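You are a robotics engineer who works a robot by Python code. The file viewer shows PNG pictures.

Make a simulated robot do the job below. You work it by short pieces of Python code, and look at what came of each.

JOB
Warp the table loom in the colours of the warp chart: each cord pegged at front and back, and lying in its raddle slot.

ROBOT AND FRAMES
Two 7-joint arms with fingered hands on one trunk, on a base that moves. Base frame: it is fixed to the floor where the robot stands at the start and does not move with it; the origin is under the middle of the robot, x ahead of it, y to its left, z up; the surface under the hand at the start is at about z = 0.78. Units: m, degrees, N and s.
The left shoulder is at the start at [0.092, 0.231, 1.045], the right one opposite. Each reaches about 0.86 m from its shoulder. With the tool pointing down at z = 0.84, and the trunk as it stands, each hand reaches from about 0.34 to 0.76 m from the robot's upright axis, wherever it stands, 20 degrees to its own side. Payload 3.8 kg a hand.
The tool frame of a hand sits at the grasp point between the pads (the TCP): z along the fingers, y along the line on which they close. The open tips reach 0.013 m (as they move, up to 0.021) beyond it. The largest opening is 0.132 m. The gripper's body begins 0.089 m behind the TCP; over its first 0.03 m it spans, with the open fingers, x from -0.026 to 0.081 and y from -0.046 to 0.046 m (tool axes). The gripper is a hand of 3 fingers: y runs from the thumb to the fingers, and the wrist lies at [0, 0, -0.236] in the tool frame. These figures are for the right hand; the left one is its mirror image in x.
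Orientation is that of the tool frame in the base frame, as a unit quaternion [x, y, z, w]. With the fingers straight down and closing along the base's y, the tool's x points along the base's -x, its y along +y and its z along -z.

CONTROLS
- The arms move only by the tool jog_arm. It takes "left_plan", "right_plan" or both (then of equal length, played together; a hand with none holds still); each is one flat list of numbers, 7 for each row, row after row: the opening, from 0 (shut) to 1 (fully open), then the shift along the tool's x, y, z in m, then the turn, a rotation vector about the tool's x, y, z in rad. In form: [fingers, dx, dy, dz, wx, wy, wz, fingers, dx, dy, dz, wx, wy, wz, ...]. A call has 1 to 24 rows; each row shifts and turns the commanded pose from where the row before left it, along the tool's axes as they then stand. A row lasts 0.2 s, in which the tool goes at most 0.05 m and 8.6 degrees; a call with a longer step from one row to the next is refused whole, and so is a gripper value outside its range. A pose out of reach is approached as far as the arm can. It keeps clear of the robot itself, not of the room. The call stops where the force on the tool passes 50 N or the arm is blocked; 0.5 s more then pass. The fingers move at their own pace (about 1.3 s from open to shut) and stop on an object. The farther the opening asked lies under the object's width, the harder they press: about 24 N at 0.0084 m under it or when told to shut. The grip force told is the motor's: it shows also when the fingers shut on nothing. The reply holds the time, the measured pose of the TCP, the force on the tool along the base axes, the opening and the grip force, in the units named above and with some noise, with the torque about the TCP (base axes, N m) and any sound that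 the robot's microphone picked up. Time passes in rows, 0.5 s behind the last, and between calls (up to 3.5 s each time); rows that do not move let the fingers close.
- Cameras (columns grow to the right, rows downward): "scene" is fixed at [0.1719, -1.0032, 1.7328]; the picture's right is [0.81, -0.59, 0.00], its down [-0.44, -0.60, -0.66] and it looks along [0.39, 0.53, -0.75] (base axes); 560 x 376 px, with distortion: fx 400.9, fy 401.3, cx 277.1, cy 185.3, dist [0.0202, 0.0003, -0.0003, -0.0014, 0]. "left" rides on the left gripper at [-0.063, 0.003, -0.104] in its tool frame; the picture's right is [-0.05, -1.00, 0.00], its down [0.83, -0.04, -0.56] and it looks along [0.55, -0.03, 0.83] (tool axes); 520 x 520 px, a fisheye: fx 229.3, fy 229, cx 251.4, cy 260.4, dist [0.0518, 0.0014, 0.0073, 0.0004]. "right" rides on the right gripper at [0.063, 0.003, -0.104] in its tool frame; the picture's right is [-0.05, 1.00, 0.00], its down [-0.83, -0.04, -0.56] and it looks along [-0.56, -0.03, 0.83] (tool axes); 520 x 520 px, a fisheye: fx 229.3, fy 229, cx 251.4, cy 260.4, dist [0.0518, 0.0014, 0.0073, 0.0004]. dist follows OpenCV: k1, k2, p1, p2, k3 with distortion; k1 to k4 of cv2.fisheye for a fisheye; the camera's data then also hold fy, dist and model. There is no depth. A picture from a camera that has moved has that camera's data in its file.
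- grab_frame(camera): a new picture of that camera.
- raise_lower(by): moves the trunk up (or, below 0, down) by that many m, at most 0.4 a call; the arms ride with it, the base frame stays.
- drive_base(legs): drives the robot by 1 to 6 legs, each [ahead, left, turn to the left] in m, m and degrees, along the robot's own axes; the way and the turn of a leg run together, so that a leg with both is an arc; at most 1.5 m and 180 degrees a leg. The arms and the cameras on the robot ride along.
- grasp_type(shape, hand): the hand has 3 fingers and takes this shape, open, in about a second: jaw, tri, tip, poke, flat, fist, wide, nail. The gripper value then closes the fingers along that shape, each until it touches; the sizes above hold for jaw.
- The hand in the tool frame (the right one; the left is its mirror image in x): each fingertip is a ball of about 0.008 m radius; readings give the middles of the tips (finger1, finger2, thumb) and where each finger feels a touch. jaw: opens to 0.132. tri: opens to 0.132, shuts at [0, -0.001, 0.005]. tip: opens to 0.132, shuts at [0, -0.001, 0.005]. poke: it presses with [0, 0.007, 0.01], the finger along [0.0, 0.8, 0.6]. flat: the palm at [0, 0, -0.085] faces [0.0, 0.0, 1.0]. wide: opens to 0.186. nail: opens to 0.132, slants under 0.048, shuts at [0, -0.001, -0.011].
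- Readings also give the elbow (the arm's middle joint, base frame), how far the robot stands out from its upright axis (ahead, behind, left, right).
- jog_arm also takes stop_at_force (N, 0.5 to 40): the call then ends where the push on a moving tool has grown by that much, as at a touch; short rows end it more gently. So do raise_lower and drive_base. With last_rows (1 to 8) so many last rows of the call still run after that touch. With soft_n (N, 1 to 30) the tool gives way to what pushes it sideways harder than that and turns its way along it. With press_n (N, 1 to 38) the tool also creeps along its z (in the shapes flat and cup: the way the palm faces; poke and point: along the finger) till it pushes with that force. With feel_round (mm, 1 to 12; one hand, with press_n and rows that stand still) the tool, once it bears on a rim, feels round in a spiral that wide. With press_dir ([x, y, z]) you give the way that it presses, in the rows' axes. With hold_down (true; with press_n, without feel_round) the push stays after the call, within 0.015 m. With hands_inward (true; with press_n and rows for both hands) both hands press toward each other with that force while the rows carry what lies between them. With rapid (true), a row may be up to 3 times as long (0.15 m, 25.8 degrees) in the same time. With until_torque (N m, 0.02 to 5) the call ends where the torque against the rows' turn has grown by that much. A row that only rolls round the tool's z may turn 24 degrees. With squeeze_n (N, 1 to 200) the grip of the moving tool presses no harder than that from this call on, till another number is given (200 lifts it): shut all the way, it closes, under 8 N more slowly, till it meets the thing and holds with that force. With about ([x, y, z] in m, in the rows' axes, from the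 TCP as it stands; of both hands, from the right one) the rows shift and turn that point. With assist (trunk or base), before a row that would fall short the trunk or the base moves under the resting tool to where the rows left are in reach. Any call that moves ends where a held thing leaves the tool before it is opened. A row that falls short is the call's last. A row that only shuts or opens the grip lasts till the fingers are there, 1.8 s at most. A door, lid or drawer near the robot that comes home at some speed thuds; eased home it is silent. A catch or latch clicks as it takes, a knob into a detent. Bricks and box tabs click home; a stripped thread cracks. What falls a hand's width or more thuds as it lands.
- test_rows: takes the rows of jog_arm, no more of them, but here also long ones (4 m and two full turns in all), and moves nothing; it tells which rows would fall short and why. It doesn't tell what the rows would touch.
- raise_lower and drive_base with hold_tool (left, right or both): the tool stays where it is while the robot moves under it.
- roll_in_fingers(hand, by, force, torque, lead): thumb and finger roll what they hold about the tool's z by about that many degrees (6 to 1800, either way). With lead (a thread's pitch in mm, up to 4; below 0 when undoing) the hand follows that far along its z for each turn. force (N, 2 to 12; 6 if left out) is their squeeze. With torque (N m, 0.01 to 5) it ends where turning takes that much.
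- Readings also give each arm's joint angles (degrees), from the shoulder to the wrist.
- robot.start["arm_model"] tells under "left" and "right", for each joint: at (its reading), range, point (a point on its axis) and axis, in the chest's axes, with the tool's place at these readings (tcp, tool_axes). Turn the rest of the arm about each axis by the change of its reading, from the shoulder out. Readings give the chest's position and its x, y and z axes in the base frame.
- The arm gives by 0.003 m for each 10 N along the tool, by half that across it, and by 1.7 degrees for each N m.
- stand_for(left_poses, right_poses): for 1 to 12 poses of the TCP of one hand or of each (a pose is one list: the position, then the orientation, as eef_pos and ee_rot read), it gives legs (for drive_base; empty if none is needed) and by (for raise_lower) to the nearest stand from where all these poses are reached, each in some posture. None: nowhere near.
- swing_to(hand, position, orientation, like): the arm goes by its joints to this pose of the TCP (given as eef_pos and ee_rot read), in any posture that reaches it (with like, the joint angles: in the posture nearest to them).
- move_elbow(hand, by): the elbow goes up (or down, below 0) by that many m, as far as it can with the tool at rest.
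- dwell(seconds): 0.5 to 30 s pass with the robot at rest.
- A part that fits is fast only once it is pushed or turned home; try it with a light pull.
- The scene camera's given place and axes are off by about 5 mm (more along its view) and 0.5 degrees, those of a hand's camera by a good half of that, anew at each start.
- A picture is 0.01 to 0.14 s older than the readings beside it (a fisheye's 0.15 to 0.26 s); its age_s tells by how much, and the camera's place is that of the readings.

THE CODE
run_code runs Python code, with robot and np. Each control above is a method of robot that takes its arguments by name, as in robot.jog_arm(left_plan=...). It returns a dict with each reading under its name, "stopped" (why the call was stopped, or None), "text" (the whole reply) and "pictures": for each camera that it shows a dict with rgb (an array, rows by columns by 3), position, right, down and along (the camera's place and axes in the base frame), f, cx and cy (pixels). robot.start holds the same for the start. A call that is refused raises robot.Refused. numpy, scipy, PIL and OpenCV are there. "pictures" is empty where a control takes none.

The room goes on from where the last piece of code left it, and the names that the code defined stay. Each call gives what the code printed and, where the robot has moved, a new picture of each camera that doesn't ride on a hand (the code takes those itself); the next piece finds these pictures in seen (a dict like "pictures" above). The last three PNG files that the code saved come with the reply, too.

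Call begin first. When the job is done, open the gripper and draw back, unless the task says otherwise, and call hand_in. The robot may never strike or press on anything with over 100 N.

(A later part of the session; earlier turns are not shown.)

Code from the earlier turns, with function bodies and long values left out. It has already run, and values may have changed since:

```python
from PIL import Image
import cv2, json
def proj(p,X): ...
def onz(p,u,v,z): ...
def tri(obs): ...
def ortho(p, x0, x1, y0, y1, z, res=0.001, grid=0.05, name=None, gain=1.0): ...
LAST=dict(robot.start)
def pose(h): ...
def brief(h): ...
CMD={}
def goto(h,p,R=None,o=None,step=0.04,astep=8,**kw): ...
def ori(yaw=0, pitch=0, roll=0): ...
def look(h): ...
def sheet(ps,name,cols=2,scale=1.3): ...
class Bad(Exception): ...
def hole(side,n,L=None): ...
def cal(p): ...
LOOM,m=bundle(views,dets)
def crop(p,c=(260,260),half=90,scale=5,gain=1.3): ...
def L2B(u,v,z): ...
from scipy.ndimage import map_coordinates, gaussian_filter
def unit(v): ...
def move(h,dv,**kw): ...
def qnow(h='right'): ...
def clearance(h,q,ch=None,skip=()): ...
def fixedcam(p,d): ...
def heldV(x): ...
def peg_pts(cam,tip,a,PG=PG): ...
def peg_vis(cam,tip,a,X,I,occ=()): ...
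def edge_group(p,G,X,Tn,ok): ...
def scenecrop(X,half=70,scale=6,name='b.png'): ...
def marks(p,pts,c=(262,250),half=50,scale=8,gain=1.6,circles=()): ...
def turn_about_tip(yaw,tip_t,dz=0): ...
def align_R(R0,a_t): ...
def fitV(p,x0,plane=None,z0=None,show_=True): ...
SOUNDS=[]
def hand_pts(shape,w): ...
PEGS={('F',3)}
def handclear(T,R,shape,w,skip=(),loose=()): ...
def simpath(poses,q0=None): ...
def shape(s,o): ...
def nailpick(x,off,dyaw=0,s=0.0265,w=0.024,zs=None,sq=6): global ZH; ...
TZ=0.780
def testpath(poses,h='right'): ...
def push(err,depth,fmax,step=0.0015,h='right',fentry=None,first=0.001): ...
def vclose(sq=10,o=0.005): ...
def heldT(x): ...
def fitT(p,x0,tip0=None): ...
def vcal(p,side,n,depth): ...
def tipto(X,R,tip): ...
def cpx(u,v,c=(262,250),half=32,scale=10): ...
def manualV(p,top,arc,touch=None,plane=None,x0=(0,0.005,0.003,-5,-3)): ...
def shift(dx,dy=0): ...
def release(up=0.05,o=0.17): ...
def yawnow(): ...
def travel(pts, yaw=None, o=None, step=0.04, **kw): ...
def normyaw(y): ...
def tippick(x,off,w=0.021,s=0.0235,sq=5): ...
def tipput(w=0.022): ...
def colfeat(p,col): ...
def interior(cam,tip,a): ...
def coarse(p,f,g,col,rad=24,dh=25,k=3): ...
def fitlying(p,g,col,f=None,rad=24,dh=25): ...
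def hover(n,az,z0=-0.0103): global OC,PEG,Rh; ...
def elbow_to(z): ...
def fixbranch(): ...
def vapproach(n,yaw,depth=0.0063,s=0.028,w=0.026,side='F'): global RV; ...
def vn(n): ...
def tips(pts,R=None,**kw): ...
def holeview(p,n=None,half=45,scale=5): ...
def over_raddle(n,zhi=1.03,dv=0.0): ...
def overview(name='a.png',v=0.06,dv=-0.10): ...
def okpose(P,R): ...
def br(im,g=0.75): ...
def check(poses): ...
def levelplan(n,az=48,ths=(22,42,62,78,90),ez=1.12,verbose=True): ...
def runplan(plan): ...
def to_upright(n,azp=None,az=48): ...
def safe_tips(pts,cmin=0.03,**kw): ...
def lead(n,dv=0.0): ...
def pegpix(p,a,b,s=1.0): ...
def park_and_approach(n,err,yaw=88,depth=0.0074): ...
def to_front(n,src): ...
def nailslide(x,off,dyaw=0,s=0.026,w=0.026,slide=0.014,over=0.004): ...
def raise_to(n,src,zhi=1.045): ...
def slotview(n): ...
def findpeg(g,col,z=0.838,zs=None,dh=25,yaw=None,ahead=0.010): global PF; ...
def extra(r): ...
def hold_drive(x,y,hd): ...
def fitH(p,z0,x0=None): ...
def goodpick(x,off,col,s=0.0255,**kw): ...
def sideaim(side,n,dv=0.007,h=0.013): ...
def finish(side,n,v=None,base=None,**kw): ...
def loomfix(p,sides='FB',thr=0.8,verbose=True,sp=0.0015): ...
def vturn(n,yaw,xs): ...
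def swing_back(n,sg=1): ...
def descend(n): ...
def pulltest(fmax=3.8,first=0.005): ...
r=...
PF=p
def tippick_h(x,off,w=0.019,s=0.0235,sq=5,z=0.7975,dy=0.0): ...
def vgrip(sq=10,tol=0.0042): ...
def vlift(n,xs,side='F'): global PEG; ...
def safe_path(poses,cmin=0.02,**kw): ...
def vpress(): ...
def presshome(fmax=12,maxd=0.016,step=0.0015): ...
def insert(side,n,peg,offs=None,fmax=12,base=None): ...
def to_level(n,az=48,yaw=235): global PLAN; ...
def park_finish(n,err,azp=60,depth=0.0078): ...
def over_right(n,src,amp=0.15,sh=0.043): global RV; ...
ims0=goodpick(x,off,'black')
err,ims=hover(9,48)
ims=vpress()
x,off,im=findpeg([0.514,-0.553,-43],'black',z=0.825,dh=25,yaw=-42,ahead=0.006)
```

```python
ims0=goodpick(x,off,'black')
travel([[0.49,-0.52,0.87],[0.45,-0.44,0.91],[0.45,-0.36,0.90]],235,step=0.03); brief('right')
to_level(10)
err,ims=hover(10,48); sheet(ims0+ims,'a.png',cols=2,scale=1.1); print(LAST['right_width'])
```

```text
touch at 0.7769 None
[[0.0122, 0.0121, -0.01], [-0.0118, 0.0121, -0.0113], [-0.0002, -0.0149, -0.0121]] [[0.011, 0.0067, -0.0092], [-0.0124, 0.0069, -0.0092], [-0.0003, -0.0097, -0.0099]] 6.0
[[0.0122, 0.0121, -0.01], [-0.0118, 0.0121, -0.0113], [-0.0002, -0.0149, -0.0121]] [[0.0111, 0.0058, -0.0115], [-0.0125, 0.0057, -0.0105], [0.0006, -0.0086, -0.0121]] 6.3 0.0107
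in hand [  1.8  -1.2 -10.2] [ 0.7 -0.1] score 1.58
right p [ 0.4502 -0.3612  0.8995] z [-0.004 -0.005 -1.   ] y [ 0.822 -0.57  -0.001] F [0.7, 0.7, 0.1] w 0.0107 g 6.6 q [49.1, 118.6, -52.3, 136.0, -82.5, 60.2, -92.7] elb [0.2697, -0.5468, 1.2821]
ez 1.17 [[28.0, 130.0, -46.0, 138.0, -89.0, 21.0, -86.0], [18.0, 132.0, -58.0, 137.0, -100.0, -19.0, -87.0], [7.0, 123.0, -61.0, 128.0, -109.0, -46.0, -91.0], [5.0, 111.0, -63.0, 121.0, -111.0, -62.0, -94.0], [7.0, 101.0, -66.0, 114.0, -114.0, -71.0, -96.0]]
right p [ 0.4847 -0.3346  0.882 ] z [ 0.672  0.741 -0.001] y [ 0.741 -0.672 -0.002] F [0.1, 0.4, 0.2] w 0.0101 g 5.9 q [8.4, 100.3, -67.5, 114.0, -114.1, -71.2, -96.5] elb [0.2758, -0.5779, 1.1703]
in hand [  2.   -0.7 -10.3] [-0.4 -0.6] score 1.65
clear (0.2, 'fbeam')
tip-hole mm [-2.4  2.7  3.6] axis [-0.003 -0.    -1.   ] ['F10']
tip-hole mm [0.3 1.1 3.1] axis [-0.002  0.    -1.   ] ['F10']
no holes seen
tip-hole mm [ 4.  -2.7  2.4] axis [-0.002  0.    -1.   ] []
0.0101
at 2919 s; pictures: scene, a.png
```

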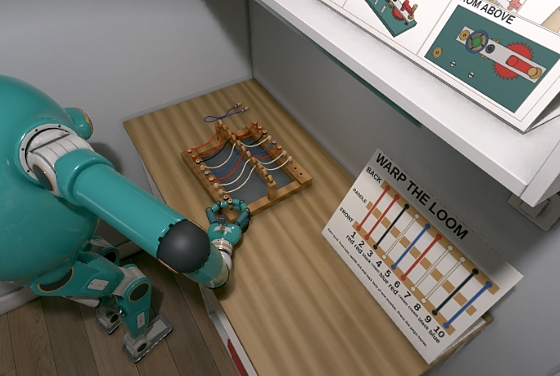

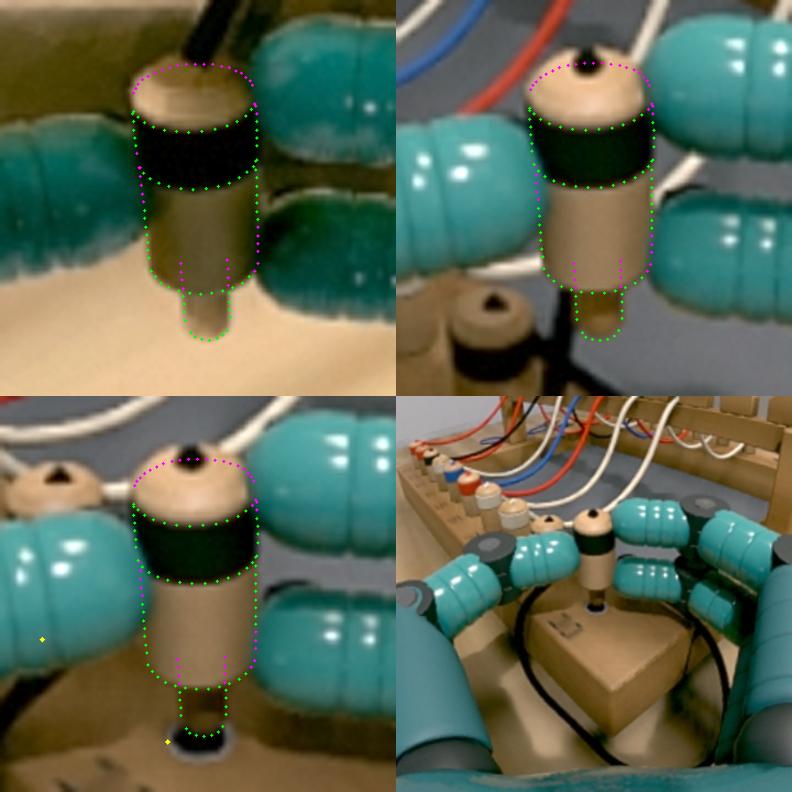

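```python
err=np.array([0.0,0.0,0.0027])
ims=park_finish(10,err,56,depth=0.0072)
LOOM[0]+=0.0022; LOOM[1]-=0.0006
fixbranch()
xs,im0=vapproach(10,72,depth=0.0058); p=look('right')
sheet(ims+[im0,cv2.resize(br(crop(p,(260,250),60,3,1.0)),(360,360))],'a.png',cols=2,scale=1.1)
```

```text
limit | 1.0:[0.2, 0.1, -0.1] 2.3:[0.3, -0.5, 0.2] 3.6:[-0.1, -0.0, 0.6] 4.9:[0.1, 0.0, 1.4] 6.2:[0.0, -0.2, 0.3] 7.2:[-0.7, -0.3, 3.1]
right p [ 0.4849 -0.3345  0.8822] z [ 0.003 -0.001 -1.   ] y [ 0.819 -0.573  0.003] F [-0.7, 0.2, 0.1] w 0.0213 g 0.0 q [20.4, 101.1, -14.8, 128.8, -88.9, 74.4, -87.6] elb [0.3041, -0.5618, 1.1989]
fixing [ 20.4 101.1 -14.8 128.8 -88.9  74.4 -87.6]
[ 57. 120. -46. 129. -71.  72. -99.] (0.085, 'shelf/fore')
right p [ 0.48   -0.3601  0.9705] z [ 0.002 -0.004 -1.   ] y [ 0.821 -0.571  0.004] F [0.4, -1.1, 0.4] w 0.0213 g 0.0 q [53.9, 120.3, -43.5, 129.4, -70.5, 71.3, -99.0] elb [0.261, -0.5445, 1.2898]
no holes seen
clear (4.4, 'pegF9') standing: depth 5.6 tilt [-8.9  1. ] score 0.88 0
no holes seen
off centre mm [-0.4 -0.8  1.2]
at 2956 s; pictures: scene, a.png
```

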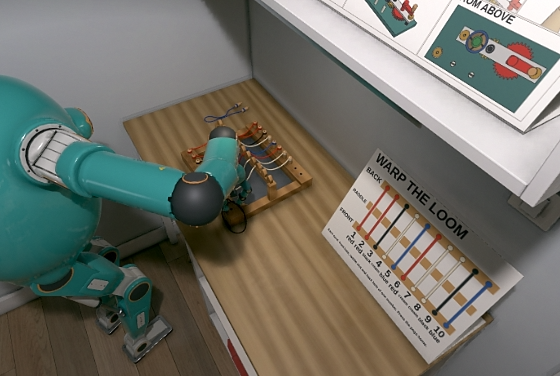

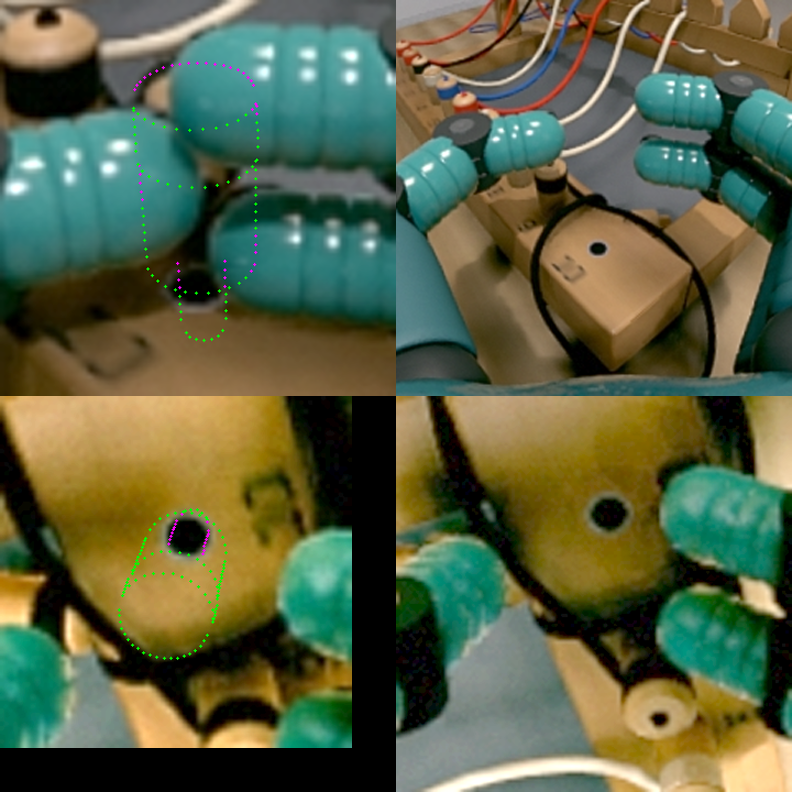

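```python
PEGS.discard(('F',10)); print(SOUNDS[-2:])
move('right',[0,0,0.05],step=0.015); travel([0.525,-0.325,0.93],88,o=0.8)
p=cal(look('right')); d,D=loomfix(p); pc=fixedcam(p,d)
Image.fromarray(br(ortho(pc,0.42,0.62,-0.42,-0.24,0.7915,res=0.00025,grid=0.02))).save('a.png')
Image.fromarray(br(cv2.resize(p['rgb'],None,fx=1.6,fy=1.6,interpolation=cv2.INTER_CUBIC))).save('b.png')
```

```text
['heard: snap', 'heard: snap']
holes ['F10'] d mm [-1.3  1.   0.4] deg [ 0.01  0.01 -0.  ] rms px 0.05
at 2959 s; pictures: scene, a.png, b.png
```

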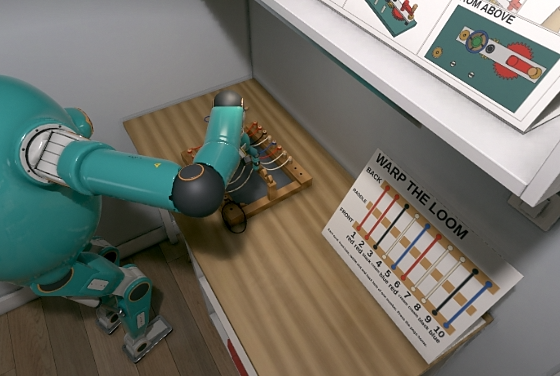

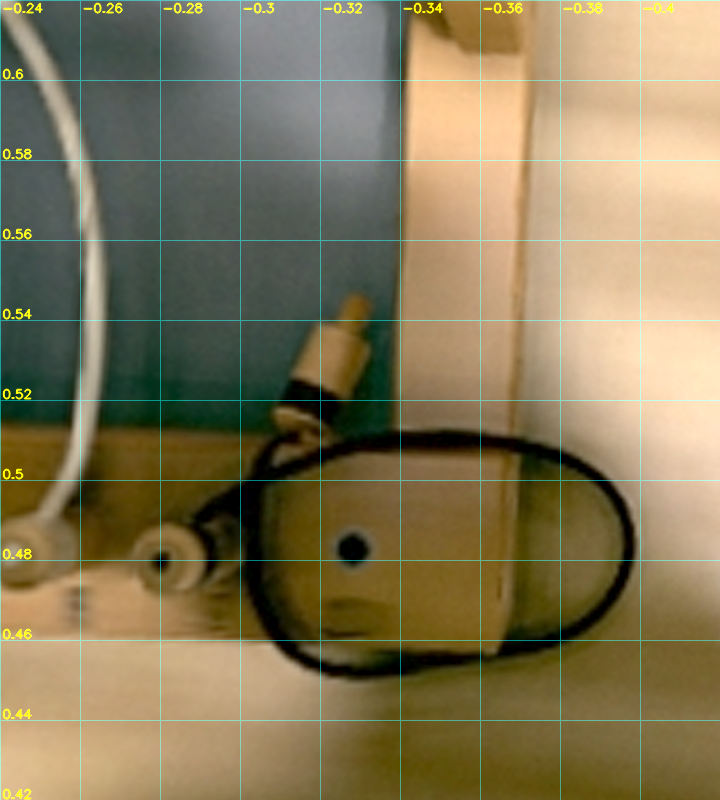

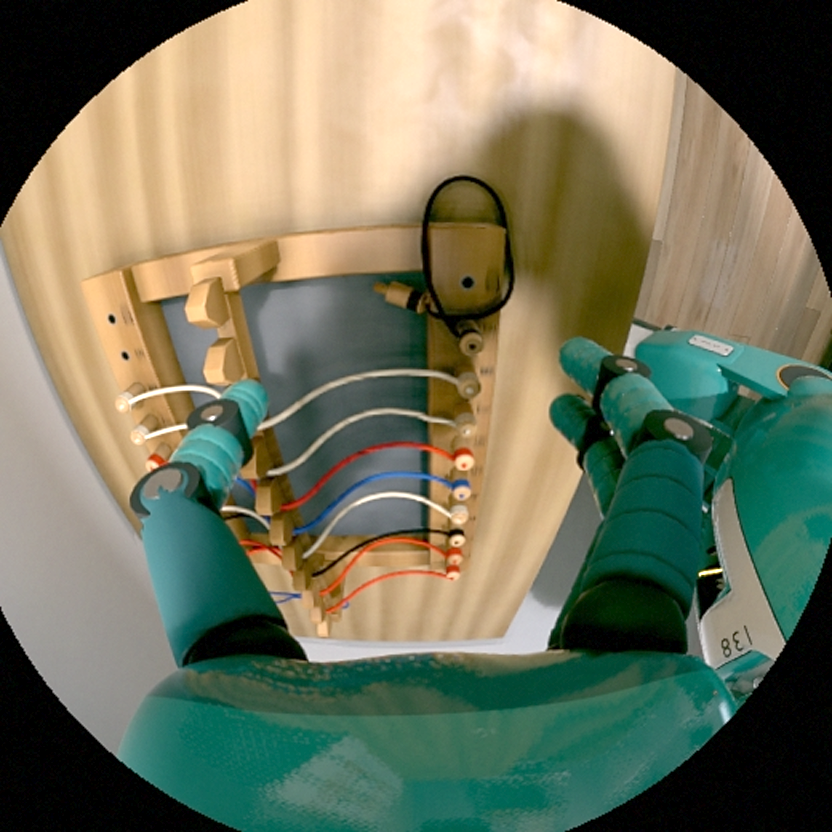

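```python
import inspect
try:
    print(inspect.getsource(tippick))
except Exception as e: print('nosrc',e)
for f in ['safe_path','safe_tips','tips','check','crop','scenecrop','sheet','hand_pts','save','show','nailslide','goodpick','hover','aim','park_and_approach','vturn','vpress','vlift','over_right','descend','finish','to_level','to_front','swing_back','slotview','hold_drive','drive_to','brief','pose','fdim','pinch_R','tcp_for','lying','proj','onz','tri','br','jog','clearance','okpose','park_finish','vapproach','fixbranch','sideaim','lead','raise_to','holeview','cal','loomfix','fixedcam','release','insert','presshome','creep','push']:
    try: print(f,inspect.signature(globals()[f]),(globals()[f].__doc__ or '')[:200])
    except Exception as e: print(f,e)
p=look('right')
print(type(p), p.keys() if isinstance(p,dict) else '')
from PIL import Image
Image.fromarray(p['rgb']).resize((1040,1040),Image.LANCZOS).save('a.png')
print(pose('right'))
```

```text
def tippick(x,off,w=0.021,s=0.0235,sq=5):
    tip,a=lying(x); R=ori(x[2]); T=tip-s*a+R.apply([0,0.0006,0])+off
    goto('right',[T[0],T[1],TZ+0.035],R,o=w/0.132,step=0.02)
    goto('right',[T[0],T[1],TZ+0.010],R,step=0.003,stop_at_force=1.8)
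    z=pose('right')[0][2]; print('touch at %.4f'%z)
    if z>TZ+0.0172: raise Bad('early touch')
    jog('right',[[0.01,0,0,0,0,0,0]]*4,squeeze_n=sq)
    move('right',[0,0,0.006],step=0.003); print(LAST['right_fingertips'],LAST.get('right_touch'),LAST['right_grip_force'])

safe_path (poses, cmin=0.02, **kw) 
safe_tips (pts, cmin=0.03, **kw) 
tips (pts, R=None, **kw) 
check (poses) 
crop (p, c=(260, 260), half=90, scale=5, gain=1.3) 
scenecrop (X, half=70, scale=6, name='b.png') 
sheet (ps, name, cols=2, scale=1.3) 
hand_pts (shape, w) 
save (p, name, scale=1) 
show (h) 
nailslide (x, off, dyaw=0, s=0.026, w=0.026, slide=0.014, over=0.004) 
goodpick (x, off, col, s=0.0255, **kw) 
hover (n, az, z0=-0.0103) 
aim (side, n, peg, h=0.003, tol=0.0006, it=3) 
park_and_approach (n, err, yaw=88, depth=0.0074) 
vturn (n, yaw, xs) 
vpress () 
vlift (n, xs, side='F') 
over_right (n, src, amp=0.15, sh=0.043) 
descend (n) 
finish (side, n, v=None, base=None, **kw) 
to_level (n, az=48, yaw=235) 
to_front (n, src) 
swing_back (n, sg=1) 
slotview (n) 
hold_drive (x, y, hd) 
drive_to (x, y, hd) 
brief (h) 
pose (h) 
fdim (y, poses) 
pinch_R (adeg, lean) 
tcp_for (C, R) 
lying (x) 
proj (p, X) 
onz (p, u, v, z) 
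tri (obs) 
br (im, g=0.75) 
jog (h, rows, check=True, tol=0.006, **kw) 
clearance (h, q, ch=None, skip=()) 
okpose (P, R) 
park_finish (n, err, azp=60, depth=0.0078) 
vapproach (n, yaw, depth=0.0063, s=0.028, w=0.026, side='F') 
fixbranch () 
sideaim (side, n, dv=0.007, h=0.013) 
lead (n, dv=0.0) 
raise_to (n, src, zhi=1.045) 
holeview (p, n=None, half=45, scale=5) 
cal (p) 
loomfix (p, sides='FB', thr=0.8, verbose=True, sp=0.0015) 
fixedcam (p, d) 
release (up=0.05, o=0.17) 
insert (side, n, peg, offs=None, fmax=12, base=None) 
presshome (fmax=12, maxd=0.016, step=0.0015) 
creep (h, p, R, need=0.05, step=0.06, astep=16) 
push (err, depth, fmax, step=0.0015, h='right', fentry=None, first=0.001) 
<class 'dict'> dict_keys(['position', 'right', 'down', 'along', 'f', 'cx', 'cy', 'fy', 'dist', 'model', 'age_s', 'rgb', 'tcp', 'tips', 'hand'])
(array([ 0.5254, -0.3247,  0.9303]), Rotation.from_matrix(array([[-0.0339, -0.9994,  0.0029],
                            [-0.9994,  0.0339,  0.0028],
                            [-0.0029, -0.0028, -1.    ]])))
at 2960 s; pictures: scene, a.png
```

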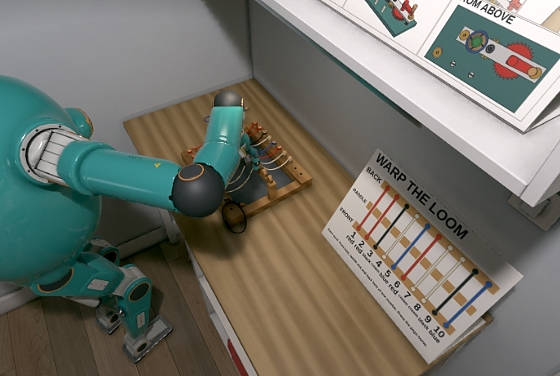

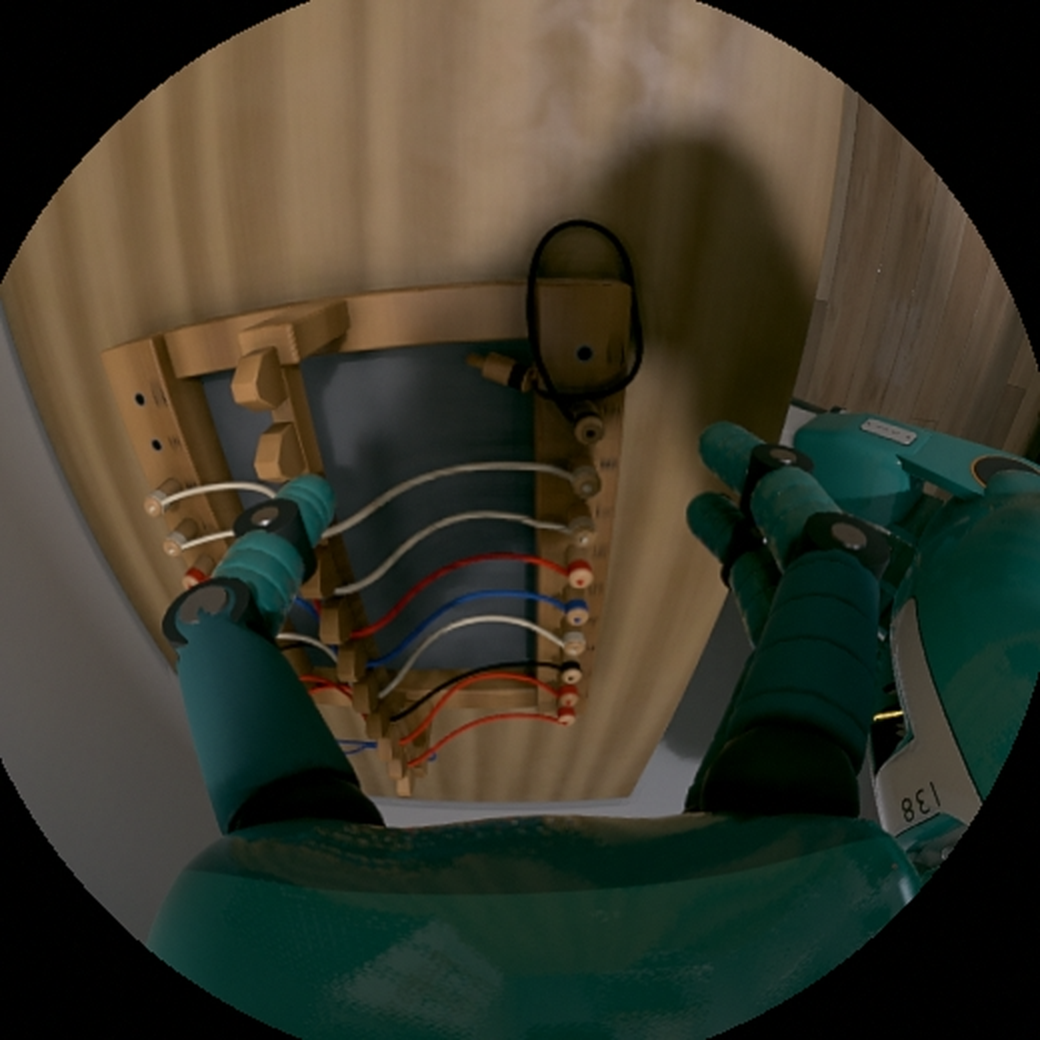

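```python
Image.fromarray(br(p['rgb'][90:260,210:350],0.6)).resize((980,1190),Image.BICUBIC).save('a.png')
```

```text
at 2960 s; pictures: a.png
```

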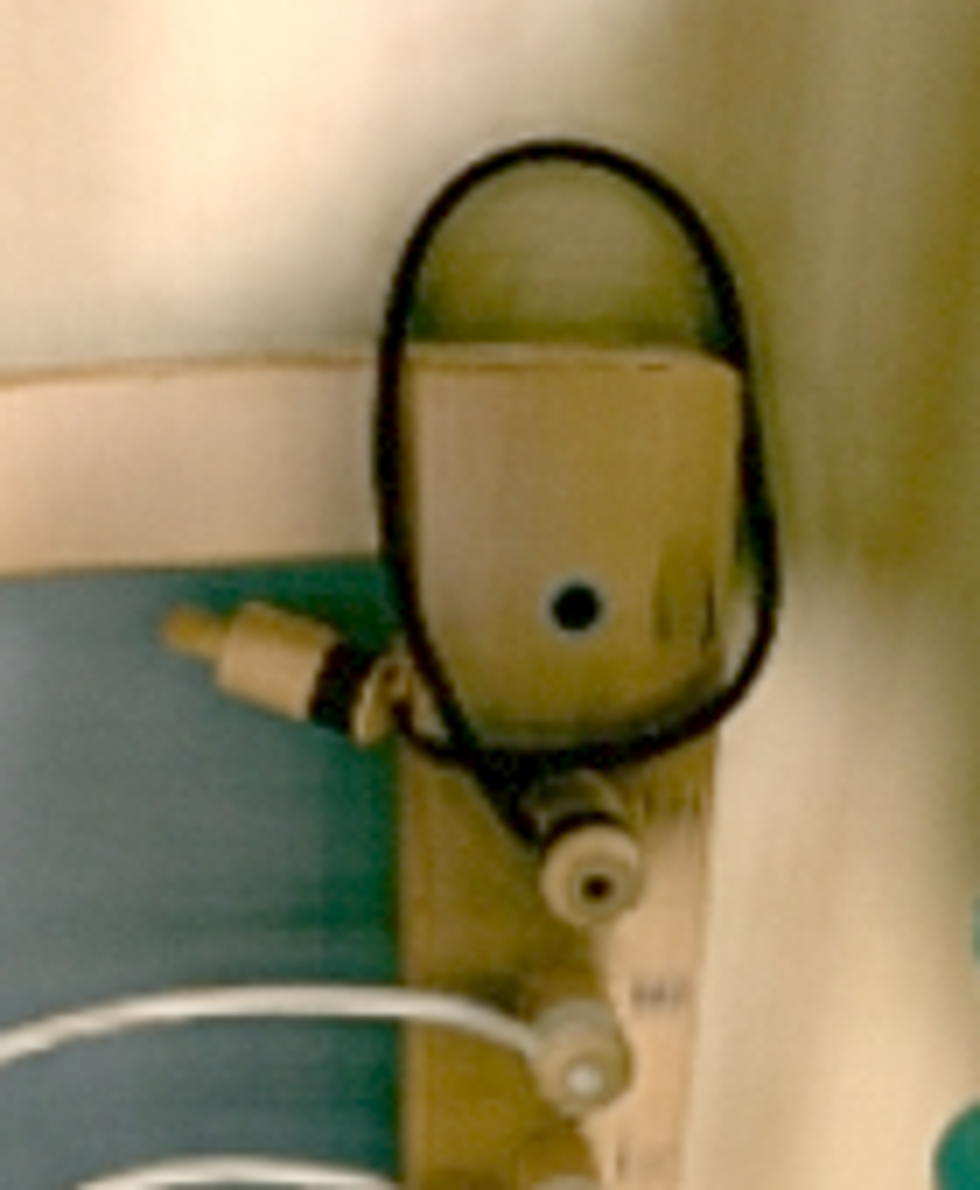

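```python
P=[]
for pos in ([0.50,-0.335,0.895],[0.44,-0.335,0.895]):
    print(handclear(pos,ori(88),'tip',0.105))
    safe_path([(pos,ori(88))])
    P.append(cal(look('right')))
ims=[br(crop(q,proj(q,[0.485,-0.345,0.82]),90,5,1.0),0.55) for q in P]
sheet(ims,'a.png',cols=2,scale=1.0)
print([proj(q,[0.485,-0.345,0.82]) for q in P])
```

```text
(21.5, 'raddle')
[ 43. 105. -37. 127. -85.  72.  58.] (0.105, 'raddle/palm')
(43.1, 'pegF9')
[ 38. 117. -40. 140. -84.  60.  62.] (0.116, 'shelf/upper')
[array([270.2309, 188.4213]), array([197.1285, 197.0618])]
at 2962 s; pictures: scene, a.png
```

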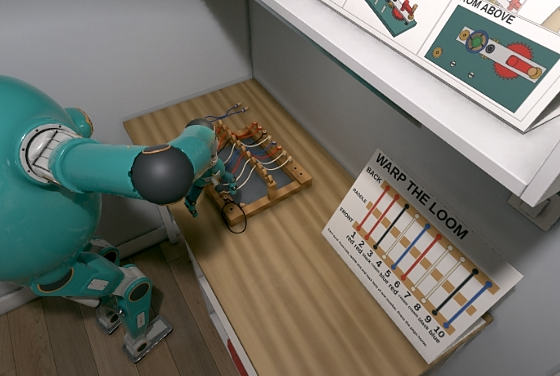

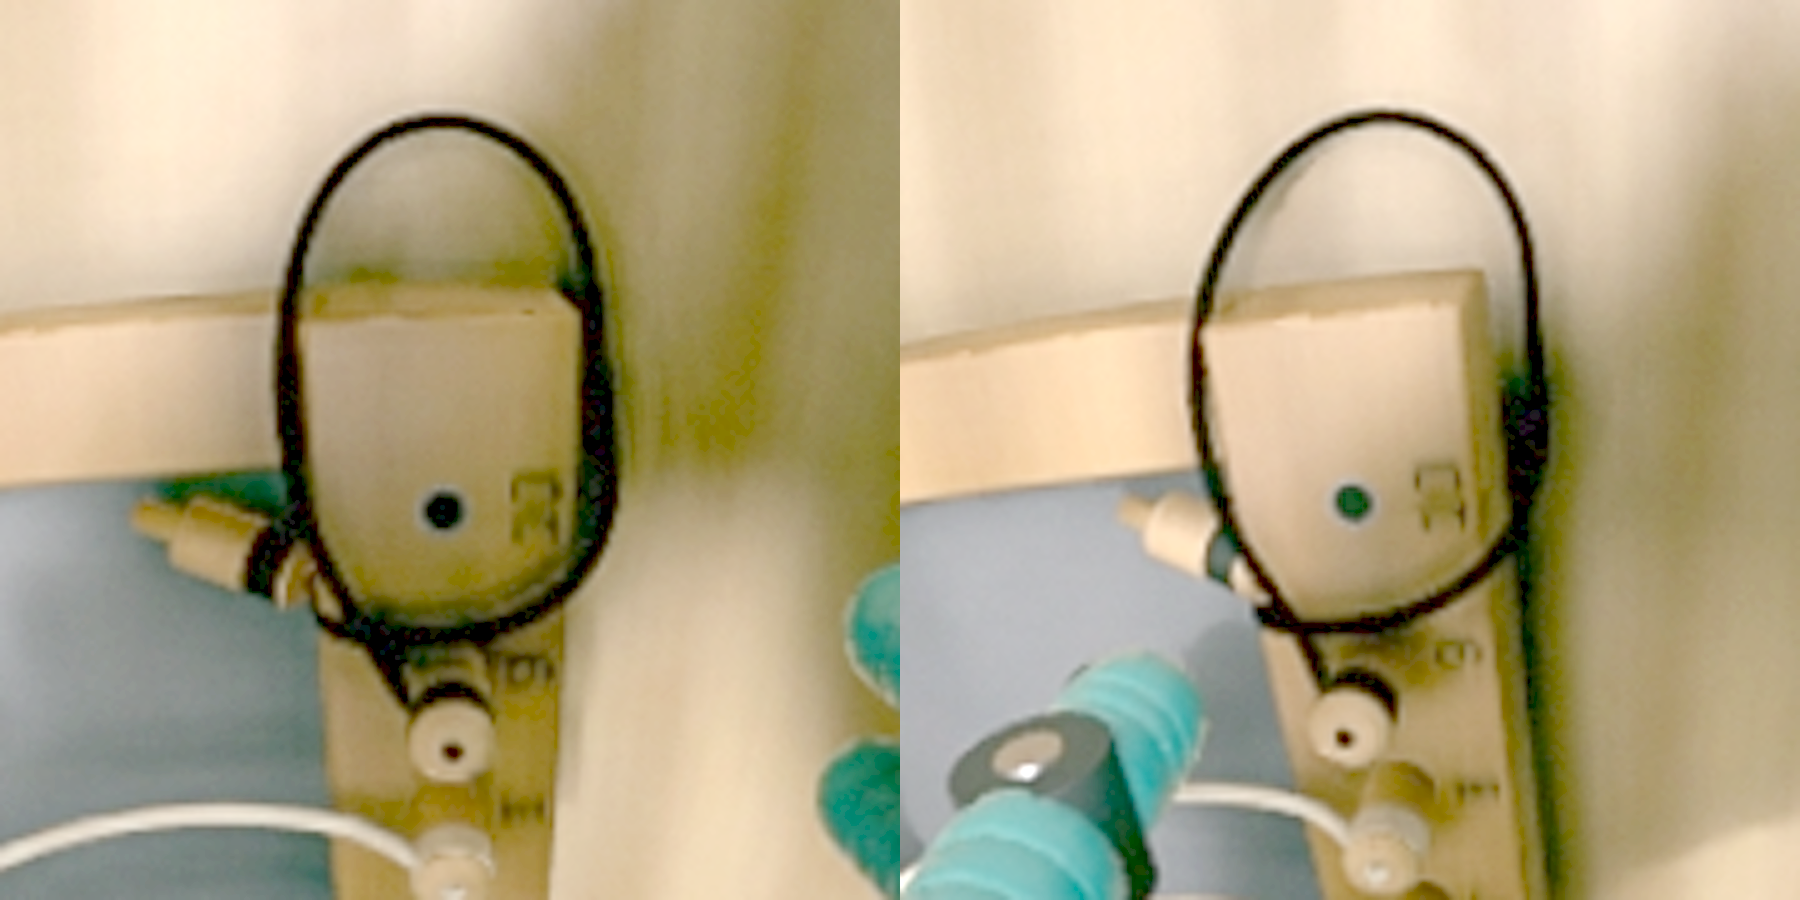

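```python
c0=proj(P[0],[0.485,-0.345,0.82]); c1=proj(P[1],[0.485,-0.345,0.82])
def px(c,u,v): return (int(c[0])-90+(u+0.5)/5-0.5, int(c[1])-90+(v+0.5)/5-0.5)
g1=gaussian_filter(P[1]['rgb'].astype(float).mean(2),0.6)
for (u,v) in [(400,704),(380,670),(335,590),(305,540),(288,420),(290,300),(320,190),(380,135),(520,145),(565,200),(590,270),(603,360),(610,480),(595,560),(540,612),(500,627),(340,628)]:
    uv=px(c0,u,v); zs=np.arange(0.78,0.86,0.0005); X=np.array([onz(P[0],*uv,z) for z in zs]); q=proj(P[1],X)
    val=map_coordinates(g1,[q[:,1],q[:,0]],order=1); i=np.argmin(val); m=val<val[i]+12
    print((u,v),X[i].round(4),'range',zs[m].min().round(4),zs[m].max().round(4),val[i].round())
print(hole('F',9),hole('F',10),LOOM)
```

```text
(400, 704) [ 0.4968 -0.285   0.794 ] range 0.783 0.805 1.0
(380, 670) [ 0.4998 -0.3065  0.82  ] range 0.78 0.825 2.0
(335, 590) [ 0.5064 -0.3214  0.8175] range 0.814 0.821 4.0
(305, 540) [ 0.5106 -0.3313  0.818 ] range 0.813 0.823 3.0
(288, 420) [ 0.5112 -0.3523  0.8175] range 0.815 0.821 4.0
(290, 300) [ 0.5093 -0.3708  0.8105] range 0.806 0.8135 4.0
(320, 190) [ 0.5036 -0.3869  0.789 ] range 0.7845 0.794 3.0
(380, 135) [ 0.4923 -0.3956  0.783 ] range 0.78 0.7915 7.0
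(520, 145) [ 0.4773 -0.3947  0.8585] range 0.78 0.8595 3.0
(565, 200) [ 0.4592 -0.3817  0.78  ] range 0.78 0.782 11.0
(590, 270) [ 0.4555 -0.3688  0.7835] range 0.7805 0.7865 3.0
(603, 360) [ 0.4554 -0.3538  0.7945] range 0.787 0.801 0.0
(610, 480) [ 0.4568 -0.3351  0.808 ] range 0.7935 0.824 0.0
(595, 560) [ 0.461  -0.3234  0.8165] range 0.7945 0.83 0.0
(540, 612) [ 0.4658 -0.2973  0.78  ] range 0.78 0.853 1.0
(500, 627) [ 0.4796 -0.3196  0.8335] range 0.82 0.8595 0.0
(340, 628) [ 0.5064 -0.3127  0.8145] range 0.8015 0.8265 0.0
[ 0.489  -0.3053  0.8211] [ 0.4876 -0.3353  0.8211] [ 0.4941 -0.2005  0.8211 -0.0488  0.03    0.2499]
at 2962 s; pictures: none, as the robot has not moved
```

```python
X,e=tri([(P[0],*px(c0,135,510)),(P[1],*px(c1,220,508))]); print('pin',X,e)
X,e=tri([(P[0],*px(c0,268,560)),(P[1],*px(c1,322,552))]); print('band',X,e)
X,e=tri([(P[0],*px(c0,443,510)),(P[1],*px(c1,453,503))]); print('hole10',X,e)
X,e=tri([(P[0],*px(c0,580,310)),(P[1],*px(c1,560,305))]); print('corner',X,e, L2B(-0.021,-0.167,0.821))
shape('tip',0.25)
f=np.array(LAST['right_fingertips']); print(f)
RD=ori(88,0,2.5); 
print([RD.apply(t) for t in f])
```

```text
pin [ 0.5453 -0.3304  0.7892] [array([-0. , -0.2]), array([0. , 0.2])]
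band [ 0.5188 -0.3235  0.8048] [array([-0. , -0.4]), array([0.1, 0.4])]
hole10 [ 0.4871 -0.3352  0.8186] [array([-0. , -0.3]), array([0. , 0.3])]
corner [ 0.4637 -0.3672  0.8186] [array([0. , 0.1]), array([-0. , -0.1])] [ 0.465  -0.3663  0.821 ]
[[ 0.0121  0.0238  0.0053]
 [-0.0125  0.0243  0.0063]
 [-0.0003 -0.0247  0.0036]]
[array([-0.024 , -0.0113, -0.0063]), array([-0.0236,  0.0133, -0.0074]), array([ 0.0248, -0.0006, -0.0025])]
at 2965 s; pictures: scene
```

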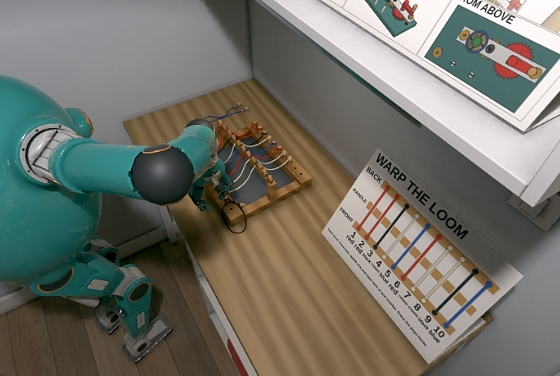

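```python
RD=ori(88,0,-5.5); print([RD.apply(t).round(4) for t in f])
TH=f[2].copy()
def thumb_at(X): return np.array(X)-RD.apply(TH)
T=thumb_at([0.476,-0.3815,TZ+0.008]); print(T,handclear(T,RD,'tip',0.033))
check([(T+[0,0,0.07],RD),(T,RD),(T+[-0.06,-0.09,0],RD)])
safe_path([(T+[0,0,0.08],RD),(T+[0,0,0.025],RD)],step=0.02,stop_at_force=2.5)
p=cal(look('right')); print(LAST.get('right_touch'))
im=br(crop(p,(260,250),110,4,1.0),0.6)
for X in ([0.476,-0.3815,TZ],):
    u=proj(p,np.array(X)); cv2.circle(im,(int((u[0]-150+0.5)*4),int((u[1]-140+0.5)*4)),6,(255,0,0),1)
Image.fromarray(im).save('a.png')
```

```text
[array([-0.0246, -0.0112, -0.003 ]), array([-0.0243,  0.0134, -0.0039]), array([ 0.0242, -0.0005, -0.006 ])]
[ 0.4518 -0.381   0.794 ] (3.9, 'fbeam')
every row is in reach
[ 0.452 -0.381  0.864] [ 35. 115. -45. 129. -80.  60.  48.] 0.0 (0.034, 'frame/tip')
[ 0.452 -0.381  0.794] [ 31. 104. -47. 125. -93.  58.  53.] 0.0 (-0.002, 'frame/tip')
[ 0.392 -0.471  0.794] [ 18. 121. -57. 126. -83.  34.  35.] 0.0001 (0.001, 'table/tip')
[ 36. 116. -44. 129. -78.  60.  47.] (0.114, 'raddle/palm')
[ 32. 108. -46. 126. -89.  59.  51.] (0.082, 'frame/palm')
None
at 2970 s; pictures: scene, a.png
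```

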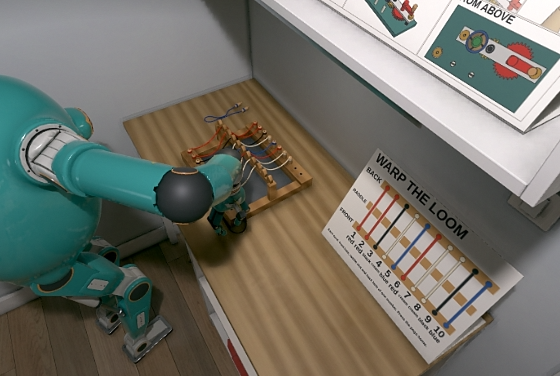

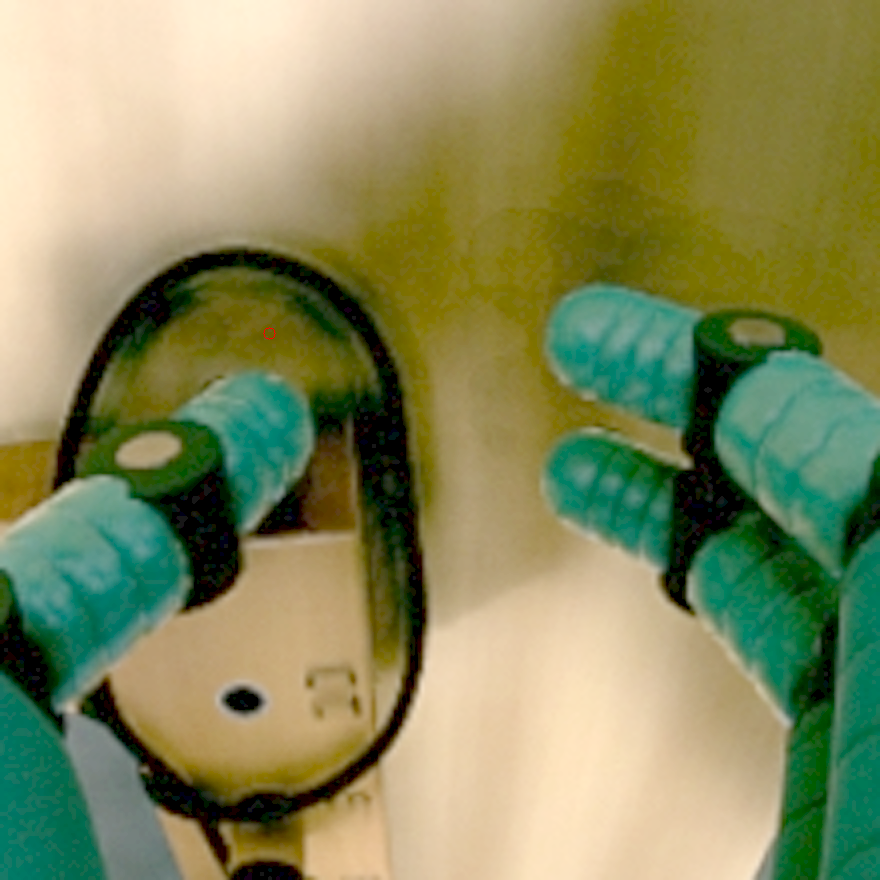

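```python
r=goto('right',T+[0,0,-0.003],RD,step=0.003,stop_at_force=1.6); print(r['stopped'],pose('right')[0],LAST.get('right_touch'),LAST['right_force'])
if pose('right')[0][2]>T[2]+0.003: raise Bad('early')
pz=pose('right')[0]; ZD=pz[2]+0.0002
goto('right',[pz[0],pz[1],ZD],RD)
DD=unit(np.array([-0.45,-0.89,0]))
ims=[]
for k in range(2):
    r=move('right',0.02*DD,step=0.004,stop_at_force=2.0); print(r['stopped'],pose('right')[0],LAST.get('right_touch'),LAST['right_force'])
    p=cal(look('right')); ims.append(br(crop(p,(240,290),130,3,1.0),0.6))
    if r['stopped']: break
sheet(ims,'a.png',scale=1.0)
```

```text
Traceback (most recent call last):
  File "code270", line 1, in <module>
    r=goto('right',T+[0,0,-0.003],RD,step=0.003,stop_at_force=1.6); print(r['stopped'],pose('right')[0],LAST.get('right_touch'),LAST['right_force'])
                                                                                                                                ~~~~^^^^^^^^^^^^^^^
KeyError: 'right_force'
at 2973 s; pictures: scene
```

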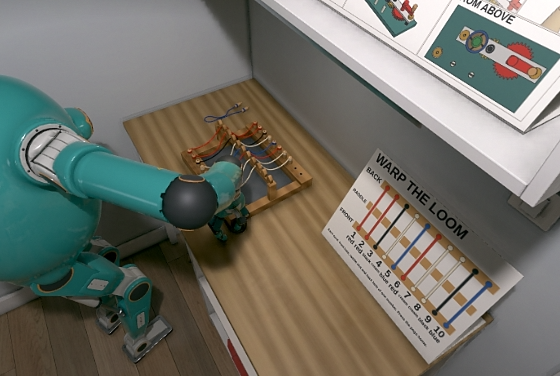

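```python
print([k for k in LAST if 'right' in k]); print(r['stopped'],pose('right')[0],LAST.get('right_touch'))
p=cal(look('right')); print(LAST['right_mean force'],LAST['right_fingertips'],LAST.get('right_touch'))
Image.fromarray(br(crop(p,(240,290),130,3,1.0),0.6)).save('a.png')
```

```text
['right_eef_pos', 'right_ee_rot', 'right_contact_force', 'right_wrist_torque', 'right_width', 'right_grip_force', 'right_shape', 'right_fingertips', 'right_joint angles', 'right_elbow', "right joints allow a turn about the tool's z of", 'right hand out of reach, approached as far as the arm can', 'stopped in row 8 (right hand)', 'stopped in row 9 (right hand)', 'stopped in row 3 (right hand)', 'stopped in row 1 (right hand)', 'stopped in row 6 (right hand)', 'stopped in row 10 (right hand)', 'stopped in row 7 (right hand)', 'stopped in row 4 (right hand)', 'stopped in row 2 (right hand)', 'right_touch']
stopped in row 10 (right hand): the force on the tool changed by as much as was asked; the commanded pose now lies on the row's line, as far along as the tool got [ 0.4524 -0.3798  0.7969] [None, None, [-0.0011, -0.0282, 0.0156]]
[-0.64, -0.33, 1.25] [[0.0121, 0.0238, 0.0053], [-0.0125, 0.0243, 0.0063], [0.0, -0.0265, 0.0041]] [None, None, [-0.001, -0.0294, 0.0124]]
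at 2973 s; pictures: scene, a.png
```

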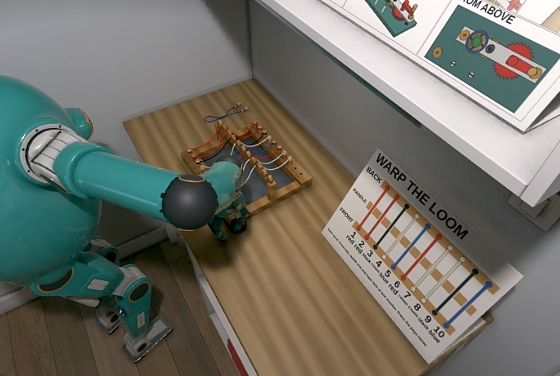

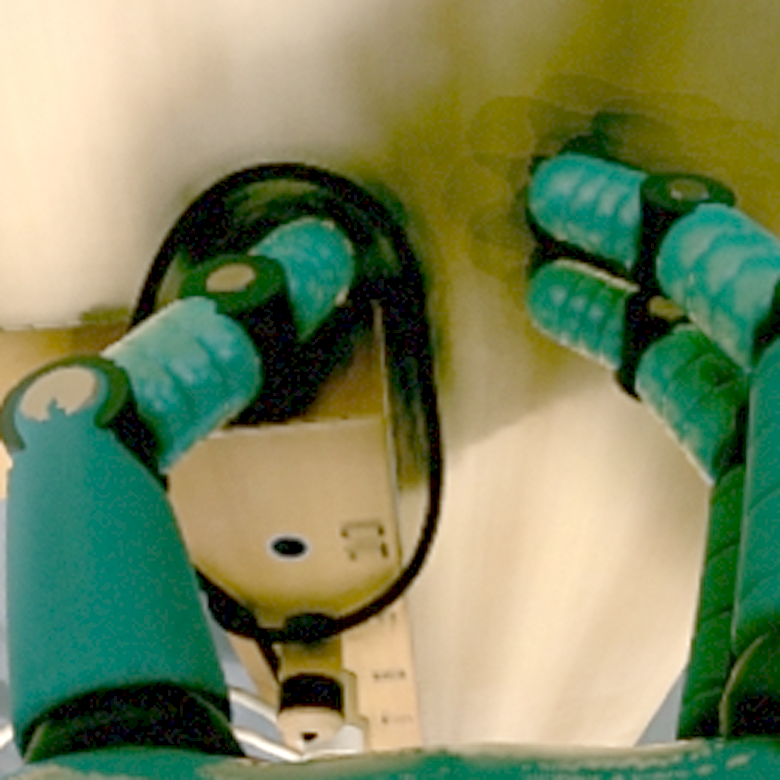

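```python
pz=pose('right')[0]; ZD=pz[2]
CMD['right']=(pz.copy(),RD) if False else CMD['right']
DD=unit(np.array([-0.45,-0.89,0]))
def dragstep(d,n=2,L=0.02,c=(240,300)):
    ims=[]
    for k in range(n):
        r=move('right',L*unit(np.array(d,float)),step=0.004,stop_at_force=2.2)
        p=cal(look('right')); print(r['stopped'],pose('right')[0],LAST.get('right_touch'),LAST['right_mean force'])
        ims.append(br(crop(p,c,130,3,1.0),0.6))
        if r['stopped']: break
    sheet(ims,'a.png',scale=1.0); scenecrop([0.48,-0.36,0.8],45,8)
    return p
p=dragstep(DD)
```

```text
None [ 0.4434 -0.3977  0.7977] None [0.09, 0.27, 0.04]
None [ 0.434  -0.4154  0.7965] None [0.56, 1.03, 0.38]
at 2977 s; pictures: scene, a.png, b.png
```

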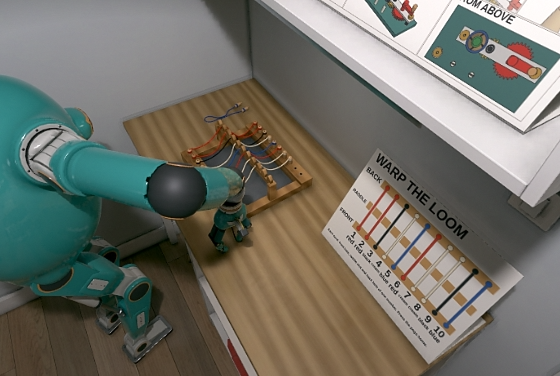

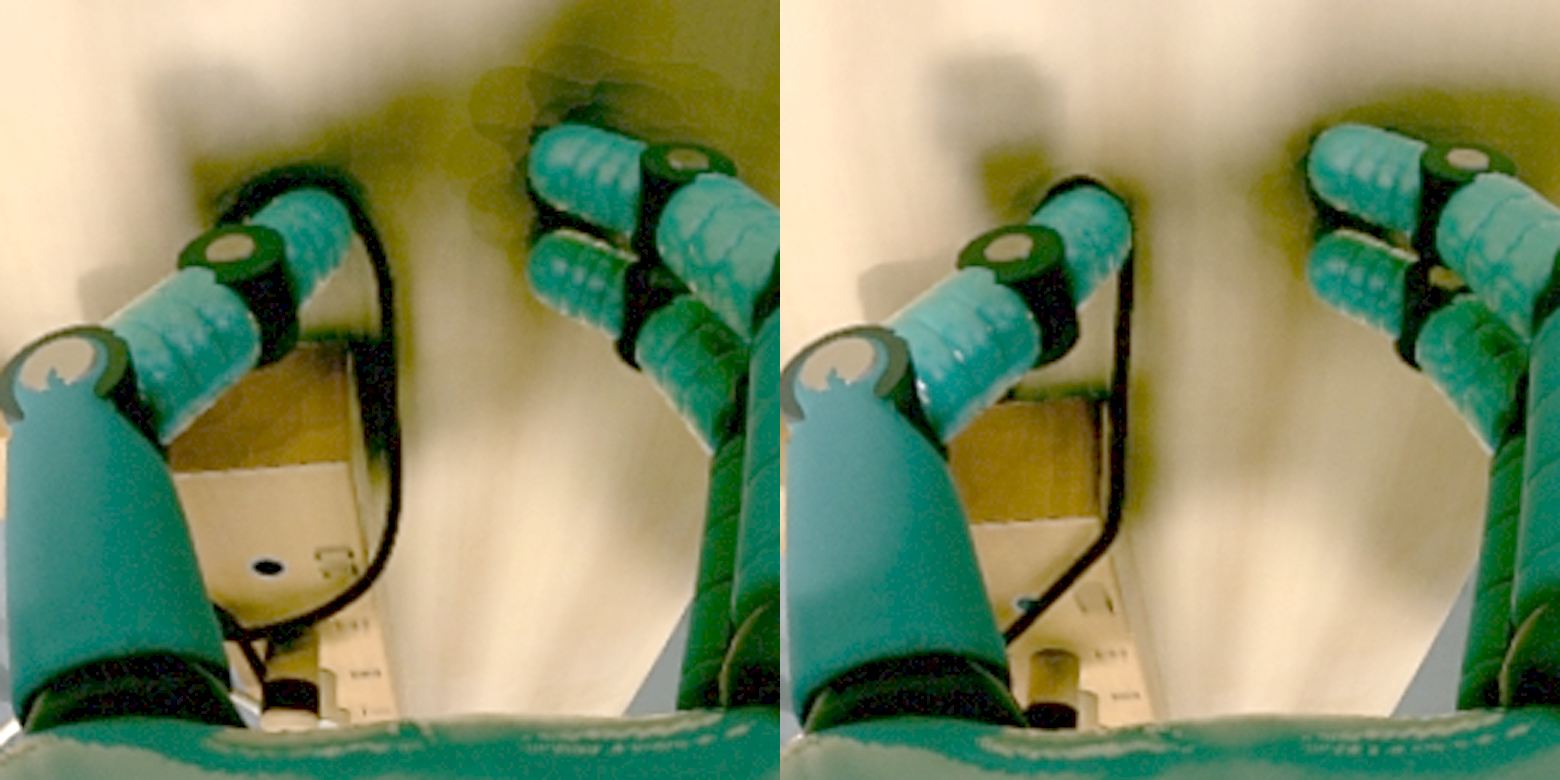

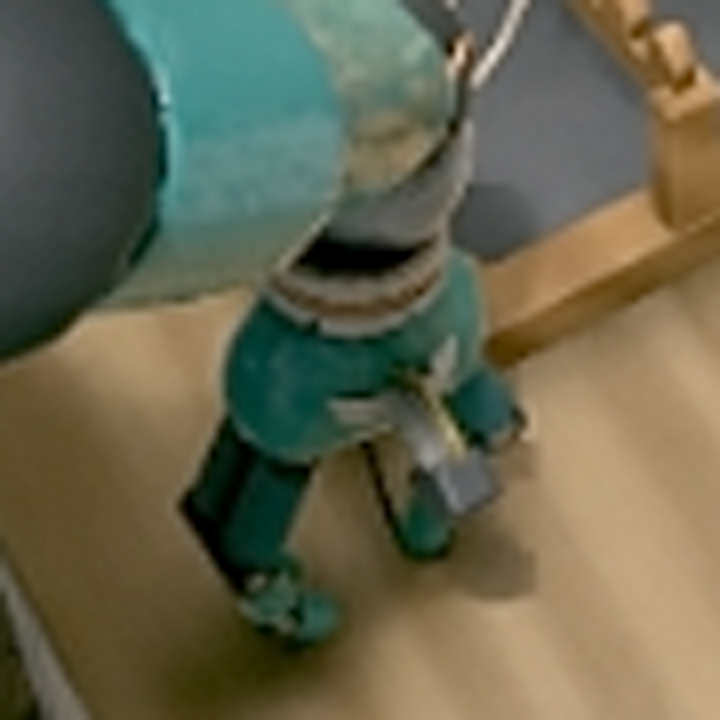

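```python
r=move('right',[0.004,0.012,0],step=0.004,stop_at_force=2.2)
p1=cal(look('right')); print(pose('right')[0],LAST['right_mean force'])
r=move('right',[0.005,0.014,0],step=0.004,stop_at_force=2.2)
p2=cal(look('right')); print(pose('right')[0],LAST['right_mean force'],LAST.get('right_touch'))
sheet([br(crop(q,(240,300),130,3,1.0),0.6) for q in (p1,p2)],'a.png',scale=1.0); scenecrop([0.48,-0.36,0.8],45,8)
```

```text
[ 0.4372 -0.4056  0.7969] [0.27, 0.29, 0.96]
[ 0.4417 -0.3926  0.7971] [-0.24, -0.9, 1.63] None
at 2981 s; pictures: scene, a.png, b.png
```

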